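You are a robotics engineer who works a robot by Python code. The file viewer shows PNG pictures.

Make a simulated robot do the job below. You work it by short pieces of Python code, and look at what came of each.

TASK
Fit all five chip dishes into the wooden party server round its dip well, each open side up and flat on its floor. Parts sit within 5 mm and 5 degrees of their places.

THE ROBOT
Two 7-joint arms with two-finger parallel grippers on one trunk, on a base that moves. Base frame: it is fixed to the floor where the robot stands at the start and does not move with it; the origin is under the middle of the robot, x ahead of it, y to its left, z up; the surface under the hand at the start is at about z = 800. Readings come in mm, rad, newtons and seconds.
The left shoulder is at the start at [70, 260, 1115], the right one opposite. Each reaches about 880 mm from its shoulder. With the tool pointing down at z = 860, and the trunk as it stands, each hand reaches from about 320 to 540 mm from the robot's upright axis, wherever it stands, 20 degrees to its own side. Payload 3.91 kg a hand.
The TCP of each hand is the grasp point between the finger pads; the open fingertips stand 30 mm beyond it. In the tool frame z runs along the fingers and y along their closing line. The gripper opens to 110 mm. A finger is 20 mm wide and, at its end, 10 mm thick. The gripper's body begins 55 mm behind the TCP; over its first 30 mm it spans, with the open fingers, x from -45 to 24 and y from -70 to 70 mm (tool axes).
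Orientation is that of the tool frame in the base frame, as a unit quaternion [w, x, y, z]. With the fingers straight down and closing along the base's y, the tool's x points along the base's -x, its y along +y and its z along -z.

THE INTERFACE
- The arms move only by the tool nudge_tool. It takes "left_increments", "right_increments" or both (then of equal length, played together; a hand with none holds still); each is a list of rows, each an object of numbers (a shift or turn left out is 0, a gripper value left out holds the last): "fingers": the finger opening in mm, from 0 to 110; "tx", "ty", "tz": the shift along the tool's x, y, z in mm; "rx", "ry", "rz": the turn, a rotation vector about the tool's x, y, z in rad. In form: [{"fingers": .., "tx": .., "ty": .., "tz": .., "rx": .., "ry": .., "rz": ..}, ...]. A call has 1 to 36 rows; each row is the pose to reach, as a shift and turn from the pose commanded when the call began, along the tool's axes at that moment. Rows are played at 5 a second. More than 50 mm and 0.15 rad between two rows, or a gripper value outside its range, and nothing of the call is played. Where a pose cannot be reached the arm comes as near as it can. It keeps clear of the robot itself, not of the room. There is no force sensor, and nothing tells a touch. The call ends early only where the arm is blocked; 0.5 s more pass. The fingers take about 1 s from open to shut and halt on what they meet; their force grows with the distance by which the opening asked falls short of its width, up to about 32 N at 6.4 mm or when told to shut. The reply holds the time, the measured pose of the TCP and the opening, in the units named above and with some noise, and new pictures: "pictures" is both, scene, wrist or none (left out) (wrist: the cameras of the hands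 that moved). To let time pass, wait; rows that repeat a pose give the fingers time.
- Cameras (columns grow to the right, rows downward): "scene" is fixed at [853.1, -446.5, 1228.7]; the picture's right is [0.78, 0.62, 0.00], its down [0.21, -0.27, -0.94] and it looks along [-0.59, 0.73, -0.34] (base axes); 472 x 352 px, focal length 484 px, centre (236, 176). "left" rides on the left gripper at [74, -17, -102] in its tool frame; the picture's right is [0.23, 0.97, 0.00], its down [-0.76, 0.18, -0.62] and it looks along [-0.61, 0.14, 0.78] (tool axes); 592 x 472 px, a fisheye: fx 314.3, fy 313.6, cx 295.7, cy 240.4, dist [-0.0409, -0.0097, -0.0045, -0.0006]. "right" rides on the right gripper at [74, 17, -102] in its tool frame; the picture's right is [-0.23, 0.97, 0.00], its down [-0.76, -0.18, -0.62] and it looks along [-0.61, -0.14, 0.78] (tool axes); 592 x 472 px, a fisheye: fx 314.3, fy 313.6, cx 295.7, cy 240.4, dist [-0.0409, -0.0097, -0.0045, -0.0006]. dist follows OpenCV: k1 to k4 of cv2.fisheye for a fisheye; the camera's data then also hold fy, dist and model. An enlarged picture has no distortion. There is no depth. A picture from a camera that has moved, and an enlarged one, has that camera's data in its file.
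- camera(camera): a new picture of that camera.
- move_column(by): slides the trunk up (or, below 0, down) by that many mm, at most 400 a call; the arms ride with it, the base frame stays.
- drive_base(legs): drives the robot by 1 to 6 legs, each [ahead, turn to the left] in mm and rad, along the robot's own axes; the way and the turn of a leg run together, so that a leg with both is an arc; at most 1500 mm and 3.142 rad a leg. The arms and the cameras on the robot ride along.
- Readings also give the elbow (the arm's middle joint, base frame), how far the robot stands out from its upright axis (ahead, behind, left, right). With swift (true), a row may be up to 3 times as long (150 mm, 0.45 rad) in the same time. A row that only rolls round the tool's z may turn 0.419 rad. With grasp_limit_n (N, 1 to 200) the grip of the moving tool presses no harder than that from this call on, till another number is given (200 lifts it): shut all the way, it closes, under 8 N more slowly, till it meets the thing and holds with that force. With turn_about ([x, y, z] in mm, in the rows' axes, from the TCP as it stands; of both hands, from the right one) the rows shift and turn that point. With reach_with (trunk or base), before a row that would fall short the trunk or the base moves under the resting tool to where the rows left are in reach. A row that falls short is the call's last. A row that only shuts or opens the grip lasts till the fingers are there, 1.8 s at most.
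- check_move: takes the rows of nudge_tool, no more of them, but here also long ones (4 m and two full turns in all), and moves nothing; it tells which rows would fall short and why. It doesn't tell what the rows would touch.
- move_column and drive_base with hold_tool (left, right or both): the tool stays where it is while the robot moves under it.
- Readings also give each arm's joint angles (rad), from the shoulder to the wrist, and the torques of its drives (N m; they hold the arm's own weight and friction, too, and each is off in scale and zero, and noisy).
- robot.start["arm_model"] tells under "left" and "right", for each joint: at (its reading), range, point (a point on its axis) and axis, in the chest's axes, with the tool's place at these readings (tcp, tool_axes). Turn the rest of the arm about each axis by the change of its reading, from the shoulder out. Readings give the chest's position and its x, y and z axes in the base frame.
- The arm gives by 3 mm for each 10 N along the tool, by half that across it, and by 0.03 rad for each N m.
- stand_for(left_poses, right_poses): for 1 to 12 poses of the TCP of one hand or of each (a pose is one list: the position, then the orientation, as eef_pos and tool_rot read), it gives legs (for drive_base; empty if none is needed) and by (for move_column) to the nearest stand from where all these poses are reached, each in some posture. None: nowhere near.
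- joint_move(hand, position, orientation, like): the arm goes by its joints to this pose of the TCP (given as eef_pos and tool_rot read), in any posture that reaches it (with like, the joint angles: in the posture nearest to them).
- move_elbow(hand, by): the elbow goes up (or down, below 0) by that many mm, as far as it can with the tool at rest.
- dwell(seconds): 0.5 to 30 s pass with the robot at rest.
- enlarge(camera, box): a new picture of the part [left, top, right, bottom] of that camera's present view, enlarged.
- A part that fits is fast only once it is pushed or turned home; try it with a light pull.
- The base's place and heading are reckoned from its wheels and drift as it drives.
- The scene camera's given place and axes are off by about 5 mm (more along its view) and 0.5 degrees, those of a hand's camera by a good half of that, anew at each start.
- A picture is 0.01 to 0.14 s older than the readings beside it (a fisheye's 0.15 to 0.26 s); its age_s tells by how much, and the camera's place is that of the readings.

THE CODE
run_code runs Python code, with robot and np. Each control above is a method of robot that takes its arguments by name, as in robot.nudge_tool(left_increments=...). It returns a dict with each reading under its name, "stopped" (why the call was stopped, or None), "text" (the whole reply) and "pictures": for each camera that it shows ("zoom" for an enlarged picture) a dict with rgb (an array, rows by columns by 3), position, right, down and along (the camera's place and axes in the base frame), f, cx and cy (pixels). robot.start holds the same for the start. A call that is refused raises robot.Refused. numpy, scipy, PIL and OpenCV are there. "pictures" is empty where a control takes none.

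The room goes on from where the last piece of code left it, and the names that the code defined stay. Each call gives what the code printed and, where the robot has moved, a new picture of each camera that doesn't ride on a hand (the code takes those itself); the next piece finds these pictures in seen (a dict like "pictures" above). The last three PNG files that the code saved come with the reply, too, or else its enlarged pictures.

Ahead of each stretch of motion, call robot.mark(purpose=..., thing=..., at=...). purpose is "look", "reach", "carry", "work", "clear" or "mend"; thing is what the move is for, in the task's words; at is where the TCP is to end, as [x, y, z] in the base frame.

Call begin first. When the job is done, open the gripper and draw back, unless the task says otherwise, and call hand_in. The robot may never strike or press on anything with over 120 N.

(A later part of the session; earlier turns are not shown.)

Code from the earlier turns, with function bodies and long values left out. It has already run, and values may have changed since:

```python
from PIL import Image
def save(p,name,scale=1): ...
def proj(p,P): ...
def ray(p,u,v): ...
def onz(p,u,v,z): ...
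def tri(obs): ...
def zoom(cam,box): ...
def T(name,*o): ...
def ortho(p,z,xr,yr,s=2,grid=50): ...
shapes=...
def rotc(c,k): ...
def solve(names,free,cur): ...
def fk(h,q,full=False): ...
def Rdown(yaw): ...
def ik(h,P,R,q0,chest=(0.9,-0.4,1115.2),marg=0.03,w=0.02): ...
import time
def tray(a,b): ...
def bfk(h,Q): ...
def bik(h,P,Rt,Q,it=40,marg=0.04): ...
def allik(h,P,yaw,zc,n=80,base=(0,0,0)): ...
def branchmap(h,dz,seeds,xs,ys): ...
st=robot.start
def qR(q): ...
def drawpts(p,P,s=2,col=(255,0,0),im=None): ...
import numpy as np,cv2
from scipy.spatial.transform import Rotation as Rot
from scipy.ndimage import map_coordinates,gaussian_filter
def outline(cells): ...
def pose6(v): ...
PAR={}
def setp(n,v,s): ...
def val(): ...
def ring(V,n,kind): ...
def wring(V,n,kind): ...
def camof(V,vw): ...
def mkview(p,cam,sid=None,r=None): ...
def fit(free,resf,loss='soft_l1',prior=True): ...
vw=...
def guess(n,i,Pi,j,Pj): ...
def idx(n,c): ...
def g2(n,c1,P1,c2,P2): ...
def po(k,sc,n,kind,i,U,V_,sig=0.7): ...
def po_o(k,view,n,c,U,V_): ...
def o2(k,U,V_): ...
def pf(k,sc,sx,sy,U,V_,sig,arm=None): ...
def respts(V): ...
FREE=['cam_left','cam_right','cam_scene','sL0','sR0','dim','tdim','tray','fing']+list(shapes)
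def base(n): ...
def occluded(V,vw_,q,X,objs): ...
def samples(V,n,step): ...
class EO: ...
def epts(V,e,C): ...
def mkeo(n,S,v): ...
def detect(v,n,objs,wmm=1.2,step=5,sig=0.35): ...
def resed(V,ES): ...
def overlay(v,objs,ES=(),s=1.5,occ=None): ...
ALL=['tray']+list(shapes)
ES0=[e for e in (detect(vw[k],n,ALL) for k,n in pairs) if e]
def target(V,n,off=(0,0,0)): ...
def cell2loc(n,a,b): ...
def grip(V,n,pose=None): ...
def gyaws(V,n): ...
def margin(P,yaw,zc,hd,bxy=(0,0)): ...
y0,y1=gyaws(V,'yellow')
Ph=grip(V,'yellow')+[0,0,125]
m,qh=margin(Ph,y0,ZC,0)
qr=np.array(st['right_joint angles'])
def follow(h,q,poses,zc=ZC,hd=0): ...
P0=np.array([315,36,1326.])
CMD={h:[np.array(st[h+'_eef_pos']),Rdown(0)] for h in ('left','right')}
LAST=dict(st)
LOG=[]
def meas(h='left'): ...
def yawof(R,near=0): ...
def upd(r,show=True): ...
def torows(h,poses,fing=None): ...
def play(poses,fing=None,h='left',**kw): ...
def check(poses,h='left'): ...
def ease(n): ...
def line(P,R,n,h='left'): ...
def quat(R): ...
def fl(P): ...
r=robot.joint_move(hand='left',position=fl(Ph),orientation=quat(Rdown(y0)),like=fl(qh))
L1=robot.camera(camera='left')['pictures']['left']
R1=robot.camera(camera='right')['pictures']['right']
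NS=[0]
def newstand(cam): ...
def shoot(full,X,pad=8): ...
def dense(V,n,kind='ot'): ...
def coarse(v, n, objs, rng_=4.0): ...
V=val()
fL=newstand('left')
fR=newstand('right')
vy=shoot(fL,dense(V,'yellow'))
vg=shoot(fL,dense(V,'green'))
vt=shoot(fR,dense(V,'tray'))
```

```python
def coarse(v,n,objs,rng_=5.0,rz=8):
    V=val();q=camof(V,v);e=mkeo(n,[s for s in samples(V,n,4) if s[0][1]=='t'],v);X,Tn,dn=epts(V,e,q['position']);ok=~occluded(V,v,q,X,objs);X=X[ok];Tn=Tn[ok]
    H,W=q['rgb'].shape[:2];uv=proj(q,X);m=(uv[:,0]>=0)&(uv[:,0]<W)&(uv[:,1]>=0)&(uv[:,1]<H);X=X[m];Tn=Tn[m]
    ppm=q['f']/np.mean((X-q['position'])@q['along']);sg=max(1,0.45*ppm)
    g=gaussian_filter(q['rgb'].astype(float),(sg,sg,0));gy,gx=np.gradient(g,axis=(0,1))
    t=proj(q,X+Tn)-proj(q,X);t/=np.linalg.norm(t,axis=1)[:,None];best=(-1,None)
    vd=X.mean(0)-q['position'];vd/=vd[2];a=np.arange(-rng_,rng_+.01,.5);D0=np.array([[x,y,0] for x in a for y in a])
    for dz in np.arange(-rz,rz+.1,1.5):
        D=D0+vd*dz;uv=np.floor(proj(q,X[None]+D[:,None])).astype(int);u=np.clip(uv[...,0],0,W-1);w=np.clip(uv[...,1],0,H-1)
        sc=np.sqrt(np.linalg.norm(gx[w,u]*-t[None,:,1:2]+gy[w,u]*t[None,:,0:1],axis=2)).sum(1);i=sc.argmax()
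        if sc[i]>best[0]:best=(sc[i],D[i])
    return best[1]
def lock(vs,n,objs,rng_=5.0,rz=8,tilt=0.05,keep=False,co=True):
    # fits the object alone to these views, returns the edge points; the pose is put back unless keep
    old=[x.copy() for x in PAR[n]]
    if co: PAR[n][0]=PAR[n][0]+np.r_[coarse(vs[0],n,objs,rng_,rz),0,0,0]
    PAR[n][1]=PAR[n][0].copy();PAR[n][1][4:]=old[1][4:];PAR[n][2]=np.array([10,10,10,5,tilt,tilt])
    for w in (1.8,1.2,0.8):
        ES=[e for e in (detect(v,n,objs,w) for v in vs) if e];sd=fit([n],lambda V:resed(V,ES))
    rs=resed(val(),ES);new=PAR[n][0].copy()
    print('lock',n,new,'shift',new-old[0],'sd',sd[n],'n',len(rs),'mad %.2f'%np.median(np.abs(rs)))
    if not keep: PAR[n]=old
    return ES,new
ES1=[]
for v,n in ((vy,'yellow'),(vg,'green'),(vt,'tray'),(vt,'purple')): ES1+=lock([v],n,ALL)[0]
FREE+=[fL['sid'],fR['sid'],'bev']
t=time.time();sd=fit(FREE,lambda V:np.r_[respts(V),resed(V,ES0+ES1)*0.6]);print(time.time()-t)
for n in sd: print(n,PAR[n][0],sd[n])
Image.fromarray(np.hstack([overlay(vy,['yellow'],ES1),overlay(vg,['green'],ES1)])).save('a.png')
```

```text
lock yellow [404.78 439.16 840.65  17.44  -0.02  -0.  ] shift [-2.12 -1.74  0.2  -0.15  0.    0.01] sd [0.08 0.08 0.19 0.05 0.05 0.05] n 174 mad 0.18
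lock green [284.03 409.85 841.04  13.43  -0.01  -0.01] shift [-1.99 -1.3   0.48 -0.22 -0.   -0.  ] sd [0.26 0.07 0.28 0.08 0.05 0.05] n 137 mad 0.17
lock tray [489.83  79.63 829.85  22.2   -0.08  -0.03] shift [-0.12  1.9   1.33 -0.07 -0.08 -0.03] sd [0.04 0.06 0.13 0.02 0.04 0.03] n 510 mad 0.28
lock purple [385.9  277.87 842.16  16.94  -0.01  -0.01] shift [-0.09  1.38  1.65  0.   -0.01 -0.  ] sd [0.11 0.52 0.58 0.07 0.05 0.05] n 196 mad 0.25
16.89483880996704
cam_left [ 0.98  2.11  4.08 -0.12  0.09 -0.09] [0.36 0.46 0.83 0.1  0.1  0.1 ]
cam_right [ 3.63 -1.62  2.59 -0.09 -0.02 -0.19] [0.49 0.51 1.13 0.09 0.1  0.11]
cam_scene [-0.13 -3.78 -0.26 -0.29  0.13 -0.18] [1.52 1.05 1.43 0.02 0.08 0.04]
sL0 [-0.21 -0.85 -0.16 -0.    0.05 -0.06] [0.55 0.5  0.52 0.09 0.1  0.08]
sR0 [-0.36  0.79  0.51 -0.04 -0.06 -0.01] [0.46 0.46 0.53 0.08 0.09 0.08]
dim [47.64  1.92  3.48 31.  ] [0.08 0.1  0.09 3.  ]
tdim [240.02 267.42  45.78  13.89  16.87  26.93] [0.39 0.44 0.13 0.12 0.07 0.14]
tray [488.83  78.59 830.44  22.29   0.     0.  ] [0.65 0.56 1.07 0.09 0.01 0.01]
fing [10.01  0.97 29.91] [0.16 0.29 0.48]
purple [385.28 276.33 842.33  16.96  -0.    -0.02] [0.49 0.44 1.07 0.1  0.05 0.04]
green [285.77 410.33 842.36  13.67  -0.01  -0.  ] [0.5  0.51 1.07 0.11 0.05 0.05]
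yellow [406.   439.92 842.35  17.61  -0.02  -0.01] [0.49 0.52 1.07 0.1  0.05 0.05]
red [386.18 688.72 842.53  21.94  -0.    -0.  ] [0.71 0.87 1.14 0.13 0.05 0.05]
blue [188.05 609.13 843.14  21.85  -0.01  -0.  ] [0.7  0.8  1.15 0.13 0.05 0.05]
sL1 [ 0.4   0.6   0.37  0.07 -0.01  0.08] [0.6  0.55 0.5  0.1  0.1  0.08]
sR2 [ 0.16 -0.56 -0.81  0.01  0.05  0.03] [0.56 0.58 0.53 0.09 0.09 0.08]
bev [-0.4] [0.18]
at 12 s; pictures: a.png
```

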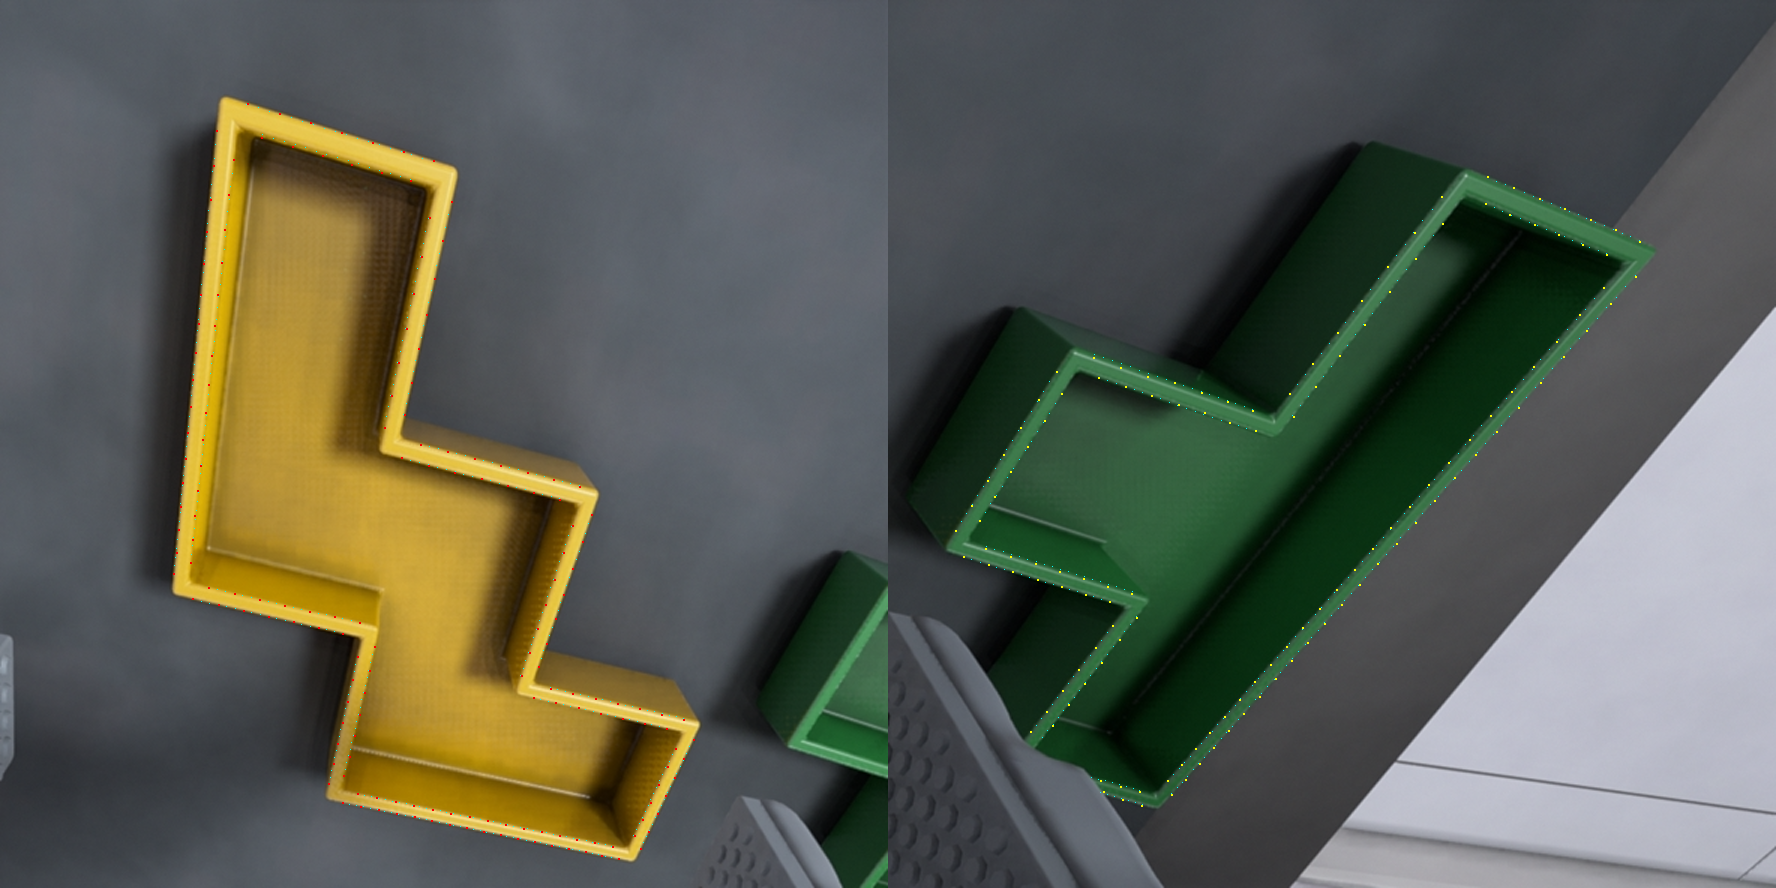

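```python
V=val();fS=newstand('scene')
c=wring(V,'purple','ot')
vs1=shoot(fS,[c[0],c[1],c[2],c[0]-[0,0,40],c[1]-[0,0,40]],pad=8);vs2=shoot(fS,[c[3],c[4],c[3]-[0,0,40],c[4]-[0,0,40]],pad=20)
ims=[]
for v,ks in ((vs1,(0,1)),(vs2,(3,4))):
    q=camof(V,v);ims.append(drawpts(q,[c[k]-[0,0,h] for k in ks for h in (0,26,28,30,32,34)],2));print(q['f'])
Image.fromarray(np.hstack(ims)).save('a.png')
```

```text
3782.5
2466.8
at 12 s; pictures: a.png
```

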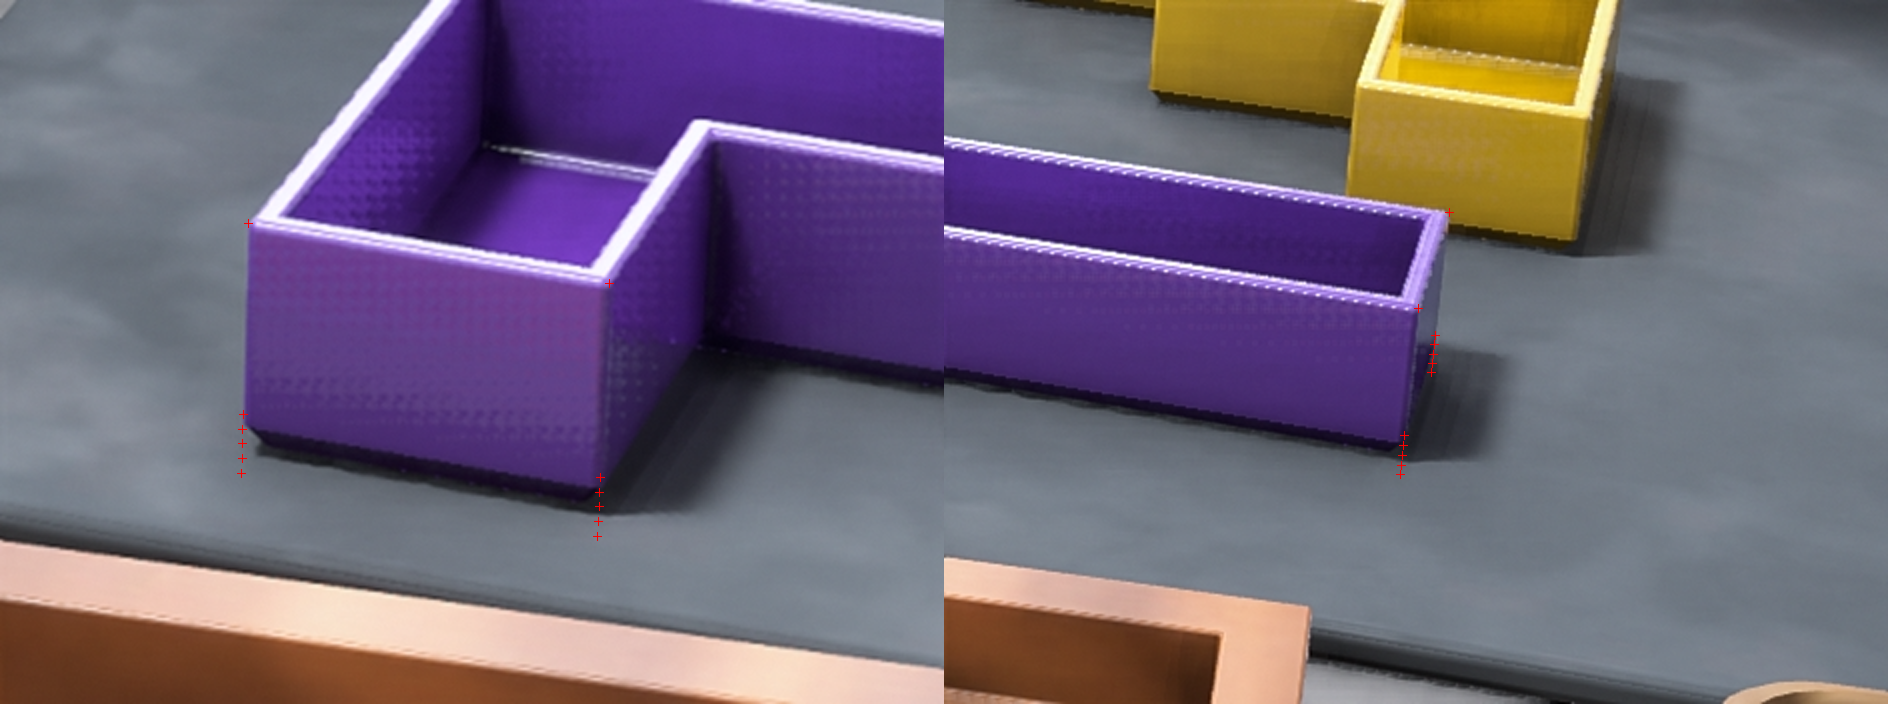

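```python
PAR['dim'][0][3]=30.75;PAR['dim'][1][3]=30.75
def toread(V,full,pose):
    # a pose in the fitted world as the arm's readings at this stand would have it
    s=V[full['sid']];Rs=Rot.from_rotvec(np.radians(s[3:])).as_matrix();R,t=pose6(pose)
    t=full['P']+Rs.T@(t-full['P']-s[:3]);R=Rs.T@R;e=Rot.from_matrix(R).as_euler('xyz',degrees=True)
    return np.r_[t,e[2]+360*np.round((pose[3]-e[2])/360),e[0],e[1]]
V=val();py=toread(V,fL,V['yellow']);print(py)
Pg=grip(V,'yellow',py);yg=py[3]-270;print(Pg,yg)
def bias():
    P,R=meas();return CMD['left'][0]-P
path=line(Pg+bias()*0.5,Rdown(yg),8);check(path)
robot.mark(purpose='reach',thing='yellow chip dish',at=fl(Pg))
play(path)
f2=newstand('left');v2=shoot(f2,dense(V,'yellow'))
E2,p2=lock([v2],'yellow',ALL)
def inhand(full,pose):
    R,t=pose6(pose);return full['R'].T@R,full['R'].T@(t-full['P'])
def gripoff(full,n,pose):
    V=val();d=full['R'].T@(grip(V,n,pose)-full['P']);return d,(yawof(full['R'])-pose[3]+45)%90-45
print(gripoff(f2,'yellow',p2))
Image.fromarray(np.hstack([cv2.resize(f2['p']['rgb'],(1114,888)),overlay(v2,['yellow'],E2)])).save('a.png')
```

```text
[405.46 439.24 842.08  17.52  -0.08   0.03]
[457.83 510.75 849.97] -252.47677958700933
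every row is in reach
t 14.3 stopped None | L [461.2 511.1 869. ] yaw -252.43 z-axis [-0.0022, 0.014, -0.9999] open 109.2 q [1.539, 1.044, -2.147, 1.539, -0.979, -0.003, -2.335]
   meas-cmd [ 3.61  0.85 19.45] [0.8  0.12 0.04] chest [-4.4, -3.3, 1289.0] base [0.7, -1.5, 0.001] tq [0.14, -2.29, -2.1, 2.57, 1.5, 0.97, 0.3]
lock yellow [401.01 433.94 842.07  17.56  -0.    -0.  ] shift [-4.98 -5.98 -0.28 -0.05  0.02  0.  ] sd [0.16 0.4  0.72 0.24 0.05 0.05] n 33 mad 0.38
(array([ 3.27,  9.24, 18.86]), np.float64(0.009154766522300406))
at 14 s; pictures: scene
```

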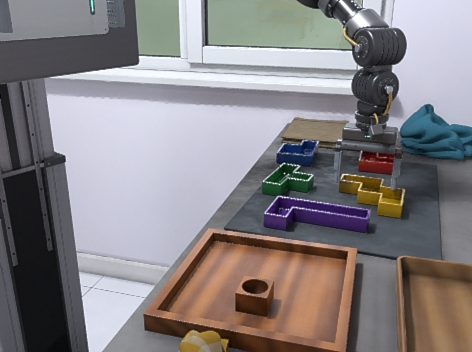

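```python
print(LOG[-1])
save(f2['p'],'d1.png',2)
zs=zoom('scene',[315,130,425,225]);save(zs,'d2.png',2)
```

```text
time_s: 14.3
left_eef_pos: [461.2, 511.1, 869.0]
left_tool_rot: [-0.005, 0.807, -0.591, -0.005]
left_opening: 109.2
left_joint angles: [1.539, 1.044, -2.147, 1.539, -0.979, -0.003, -2.335]
left_joint torques: [0.14, -2.29, -2.1, 2.57, 1.5, 0.97, 0.3]
left_elbow: [277.8, 578.0, 1261.9]
right_eef_pos: [396.3, -153.9, 1230.1]
right_tool_rot: [0.001, 0.07, 0.998, 0.002]
right_opening: 110.1
right_joint angles: [2.337, 0.422, -1.822, 2.187, -1.215, 0.609, -2.784]
right_joint torques: [15.52, -1.03, 6.19, -3.71, 0.09, 0.16, 0.09]
right_elbow: [330.3, -387.6, 1530.6]
left joints allow a turn about the tool's z of: [0.698, -5.585]
trunk travel left (down, up): [-800.0, 140.0]
robot x, y, heading: [0.7, -1.5, 0.001]
stands out: [530.0, 284.0, 646.0, 460.0]
chest position: [-4.4, -3.3, 1289.0]
chest axes: [[1.0, 0.0004, 0.0035], [-0.0005, 1.0, 0.0035], [-0.0035, -0.0035, 1.0]]
at 14 s; pictures: d1.png, d2.png
```

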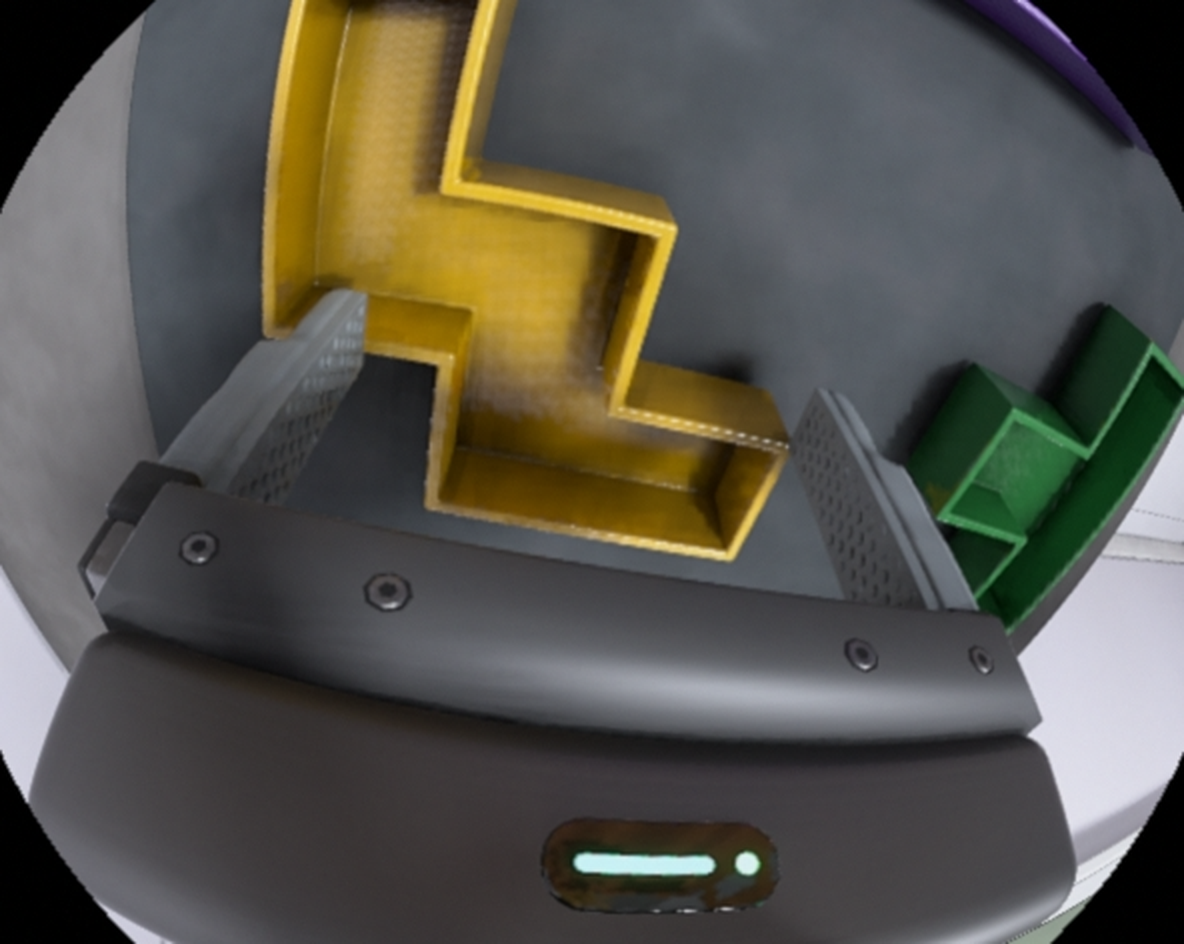

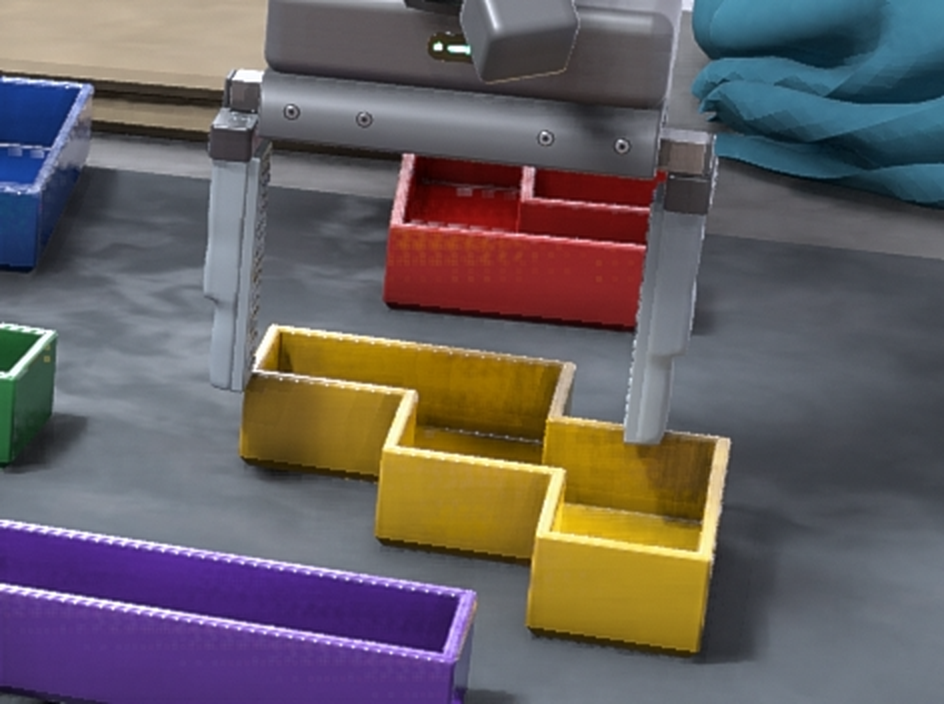

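```python
V=val()
R,t=pose6(V['yellow']);old_yellow=V['yellow'].copy()
PAR['yellow'][0]=V['yellow']+np.r_[R@[31,-17,0],0,0,0]
V=val();v2=shoot(f2,dense(V,'yellow'),pad=20)
E2,p2=lock([v2],'yellow',ALL,rng_=10,rz=3,keep=True)
print('moved by',p2-old_yellow,gripoff(f2,'yellow',p2))
fS=newstand('scene');V=val()
vS=shoot(fS,np.concatenate([dense(V,n) for n in shapes]),pad=10);vT=shoot(fS,dense(V,'tray'),pad=6)
Image.fromarray(overlay(v2,['yellow'],E2)).save('d3.png')
Image.fromarray(np.hstack([overlay(vS,list(shapes),s=2),overlay(vT,['tray'],s=2)])).save('d4.png')
```

```text
lock yellow [444.69 436.95 840.11  17.31   0.02   0.01] shift [ 4.    3.87 -2.25 -0.3   0.04  0.02] sd [0.08 0.09 0.13 0.06 0.05 0.05] n 162 mad 0.17
moved by [38.69 -2.96 -2.24 -0.3   0.04  0.02] (array([ 13.92, -33.54,  20.77]), np.float64(0.2597444379911735))
at 14 s; pictures: d3.png, d4.png
```

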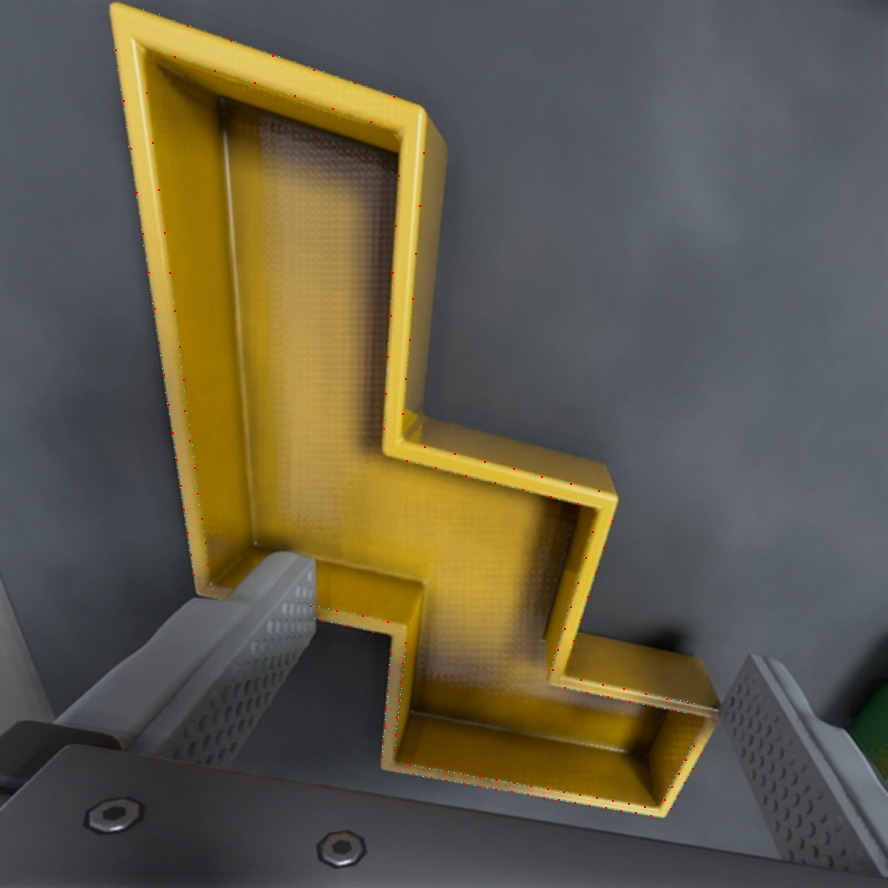

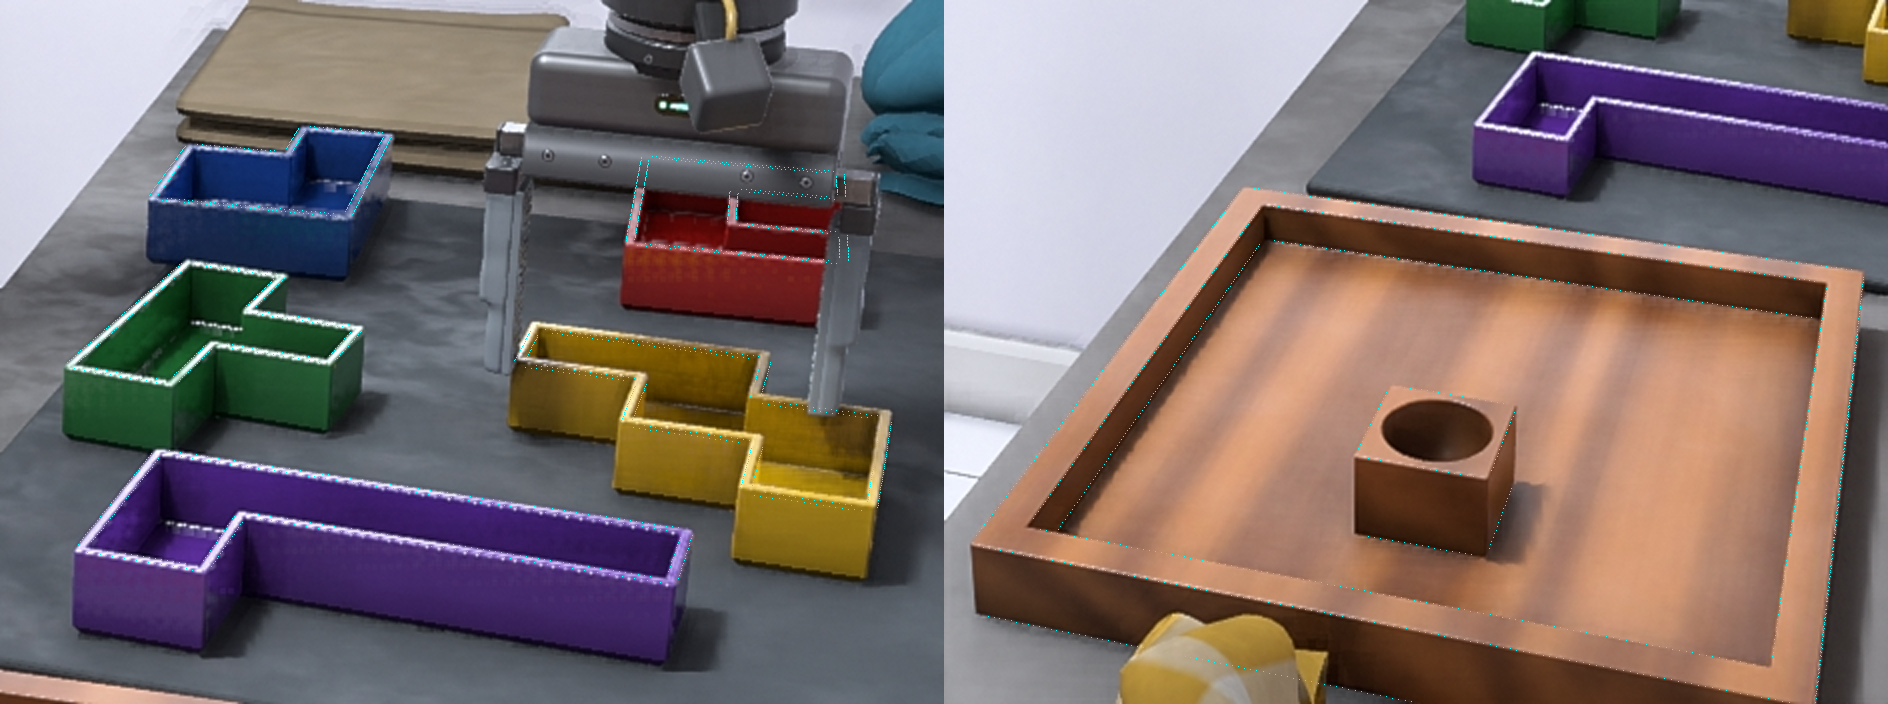

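```python
V=val();pn=V['yellow'].copy();pn[2]=842.2;PAR['yellow'][0]=pn.copy()
Pg=grip(V,'yellow',pn);yg=pn[3]-270;print(Pg)
P0c=CMD['left'][0].copy();Ph=Pg+[0,0,36]
robot.mark(purpose='mend',thing='yellow chip dish',at=fl(Ph))
pts_=[P0c+[0,0,14],P0c+[0,0,30],P0c+[0,0,40]+(Ph-P0c)*[.1,.1,0],P0c+[0,0,42]+(Ph-P0c)*[.5,.5,0],P0c+[0,0,40]+(Ph-P0c)*[.88,.88,0],Ph]
play([(p,Rdown(yg)) for p in pts_])
IMN=[0]
def show(*ims):
    h=max(i.shape[0] for i in ims);IMN[0]+=1
    Image.fromarray(np.hstack([np.pad(i,((0,h-i.shape[0]),(0,0),(0,0))) for i in ims])).save('v%d.png'%IMN[0])
def lookat(n,objs=None,**kw):
    f=newstand('left');v=shoot(f,dense(val(),n),pad=15);E,p=lock([v],n,objs or ALL,keep=True,**kw)
    print('grip point in tool frame, yaw error',gripoff(f,n,p));show(cv2.resize(f['p']['rgb'],(888,708),interpolation=cv2.INTER_CUBIC),overlay(v,[n],E));return f,v,E,p
f3,v3,E3,p3=lookat('yellow')
```

```text
[497.33 508.24 850.2 ]
t 15.9 stopped None | L [497.9 508.7 885.7] yaw -252.43 z-axis [-0.0012, -0.0016, -1.0] open 109.8 q [1.578, 0.977, -2.14, 1.443, -1.012, 0.073, -2.349]
   meas-cmd [ 0.57  0.46 -0.5 ] [-0.09  0.07  0.26] chest [0.1, -0.8, 1289.0] base [0.7, -1.5, 0.001] tq [18.55, 0.26, 6.23, -0.29, 0.0, -0.04, 0.12]
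lock yellow [446.24 436.35 840.13  17.44  -0.01  -0.01] shift [ 1.55 -0.6  -2.07  0.14 -0.04 -0.03] sd [0.09 0.11 0.16 0.07 0.05 0.05] n 152 mad 0.17
grip point in tool frame, yaw error (array([ 1.09, -0.55, 37.56]), np.float64(0.1242858848373487))
at 16 s; pictures: scene, v1.png
```

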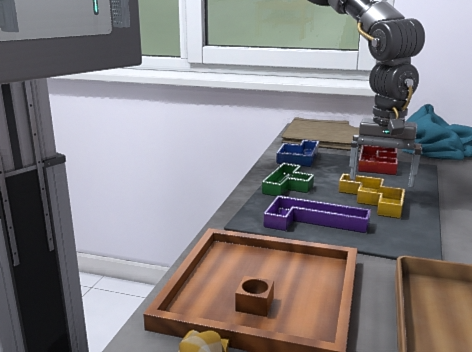

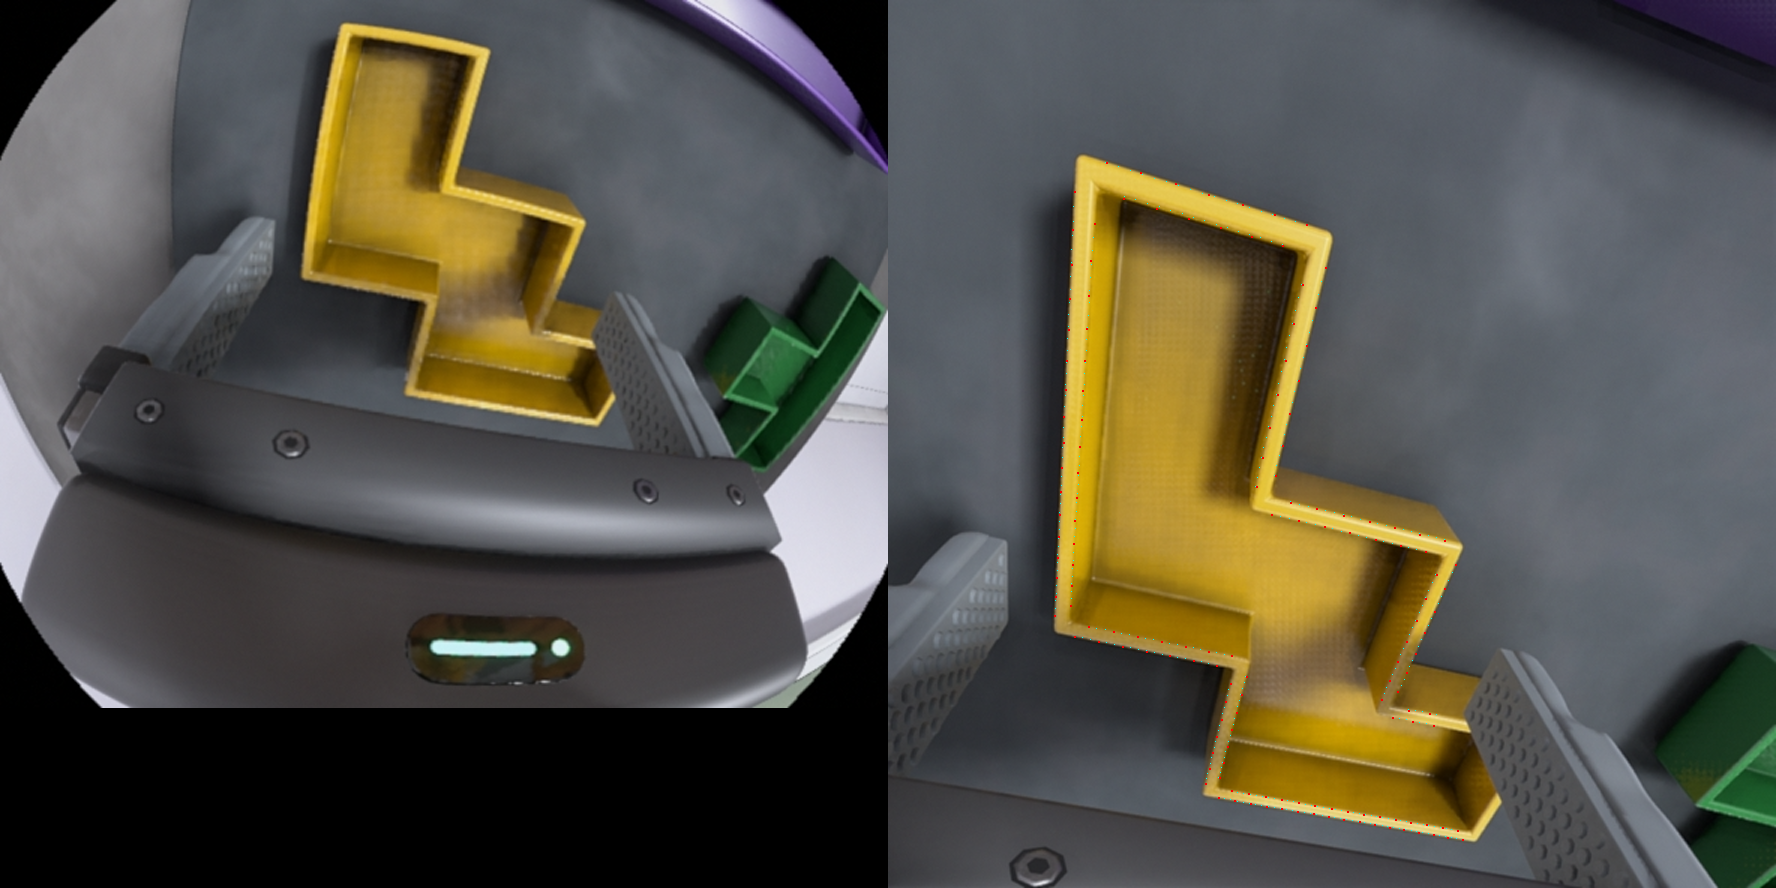

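```python
def descend_grip(f,n,p,close=0,rows=4,**kw):
    d,dy=gripoff(f,n,p);P=CMD['left'][0]+f['R']@d;R=Rot.from_euler('z',-dy,degrees=True).as_matrix()@CMD['left'][1]
    robot.mark(purpose='reach',thing=n+' chip dish',at=fl(P))
    play(line(P,R,rows))
    if abs((meas()[0]-CMD['left'][0])[2])>2.5: print('BLOCKED');return False
    play([tuple(CMD['left'])],[close],**kw);return True
descend_grip(f3,'yellow',p3)
f4,v4,E4,p4=lookat('yellow',tilt=2,rng_=3,rz=3)
```

```text
t 17.1 stopped None | L [499.2 506.8 848.6] yaw -252.91 z-axis [-0.0028, -0.0004, -1.0] open 109.8 q [1.485, 0.939, -2.143, 1.365, -0.934, 0.075, -2.379]
   meas-cmd [ 1.07 -0.51 -0.04] [-0.02  0.16 -0.1 ] chest [0.3, -1.0, 1289.0] base [0.7, -1.5, 0.001] tq [19.37, 1.84, 6.3, -0.38, 0.01, -0.1, 0.11]
t 18.1 stopped None | L [498.6 508.3 849.1] yaw -253.01 z-axis [-0.0012, -0.0016, -1.0] open 94.1 q [1.485, 0.941, -2.142, 1.368, -0.932, 0.073, -2.379]
   meas-cmd [0.47 0.99 0.46] [-0.09  0.07 -0.19] chest [0.1, -1.3, 1289.0] base [0.7, -1.5, 0.001] tq [19.01, 1.78, 6.06, -0.44, 0.04, 0.12, 0.12]
lock yellow [442.93 435.65 840.52  17.17   0.04  -0.01] shift [-3.31 -0.7   0.39 -0.27  0.05  0.  ] sd [0.12 0.15 0.47 0.1  0.3  0.29] n 99 mad 0.22
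grip point in tool frame, yaw error (array([0.59, 3.17, 0.53]), np.float64(-0.17569365504022016))
at 18 s; pictures: scene, v2.png
```

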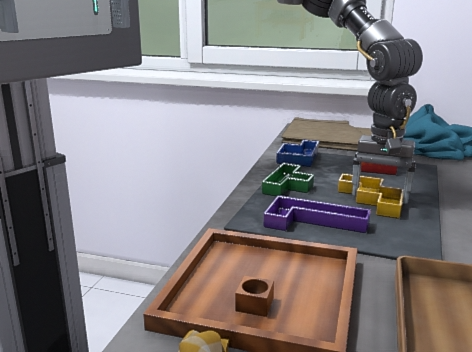

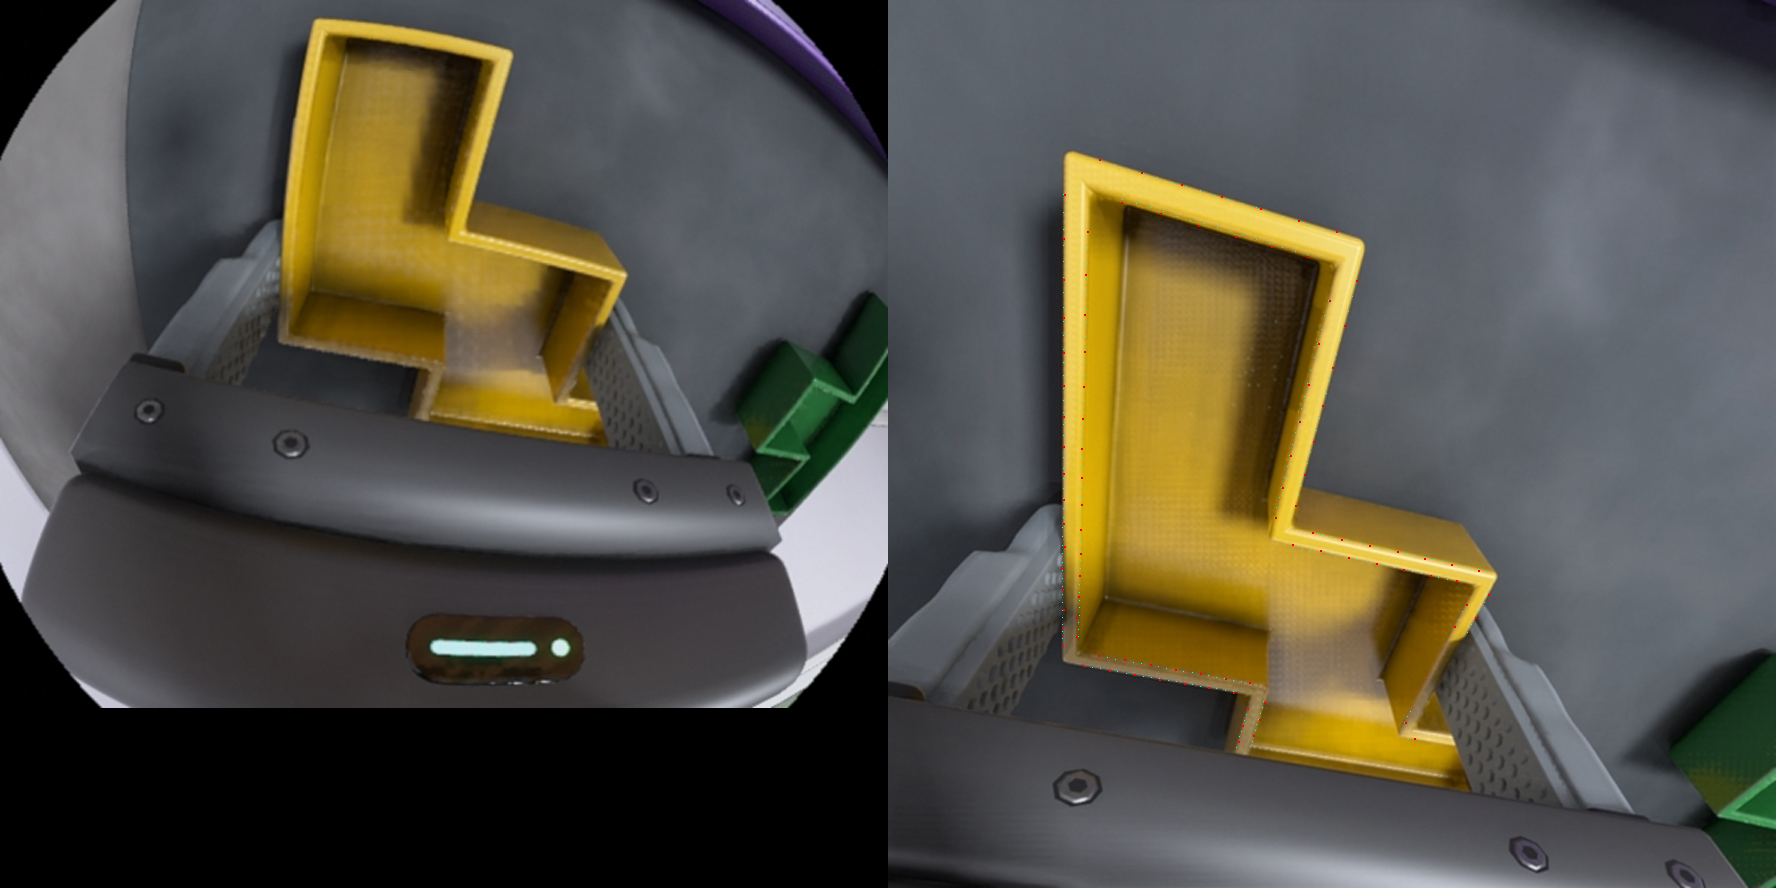

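```python
for f in (vw['ZL'],fL,f2,f3,f4):
    p=f['p'];Rc=np.array([p['right'],p['down'],p['along']]).T
    print(f['R'].T@(p['position']-f['P']),np.degrees(Rot.from_matrix(f['R'].T@Rc).as_rotvec()),f['open'])
V=val();ims=[]
for f,o in ((f3,f3['open']),(f4,f4['open'])):
  for sy in (-1,1):
    X=f['P']+np.array([[x,sy*(o/2+y),z] for x in (-10,10) for y in (0,10) for z in (30,15,0,-15)])@f['R'].T
    if f is f4:
        v=shoot(f,X,pad=10);ims.append(drawpts(camof(V,v),X,1.5))
show(*ims)
fS=newstand('scene');vS2=shoot(fS,np.r_[dense(V,'yellow'),dense(V,'yellow')+[0,0,60],dense(V,'yellow')-[0,0,30]],pad=5);show(overlay(vS2,['yellow'],s=2.5))
```

```text
[  73.74  -18.75 -103.3 ] [-32.52 -25.76  73.78] 109.9
[  74.76  -14.   -103.57] [-32.37 -25.78  73.85] 109.9
[  75.57  -14.86 -103.83] [-32.53 -25.87  73.82] 109.2
[  76.37  -16.71 -104.34] [-32.43 -25.8   73.79] 109.8
[  76.    -15.44 -102.93] [-32.59 -25.75  73.82] 94.1
at 18 s; pictures: v3.png, v4.png
```

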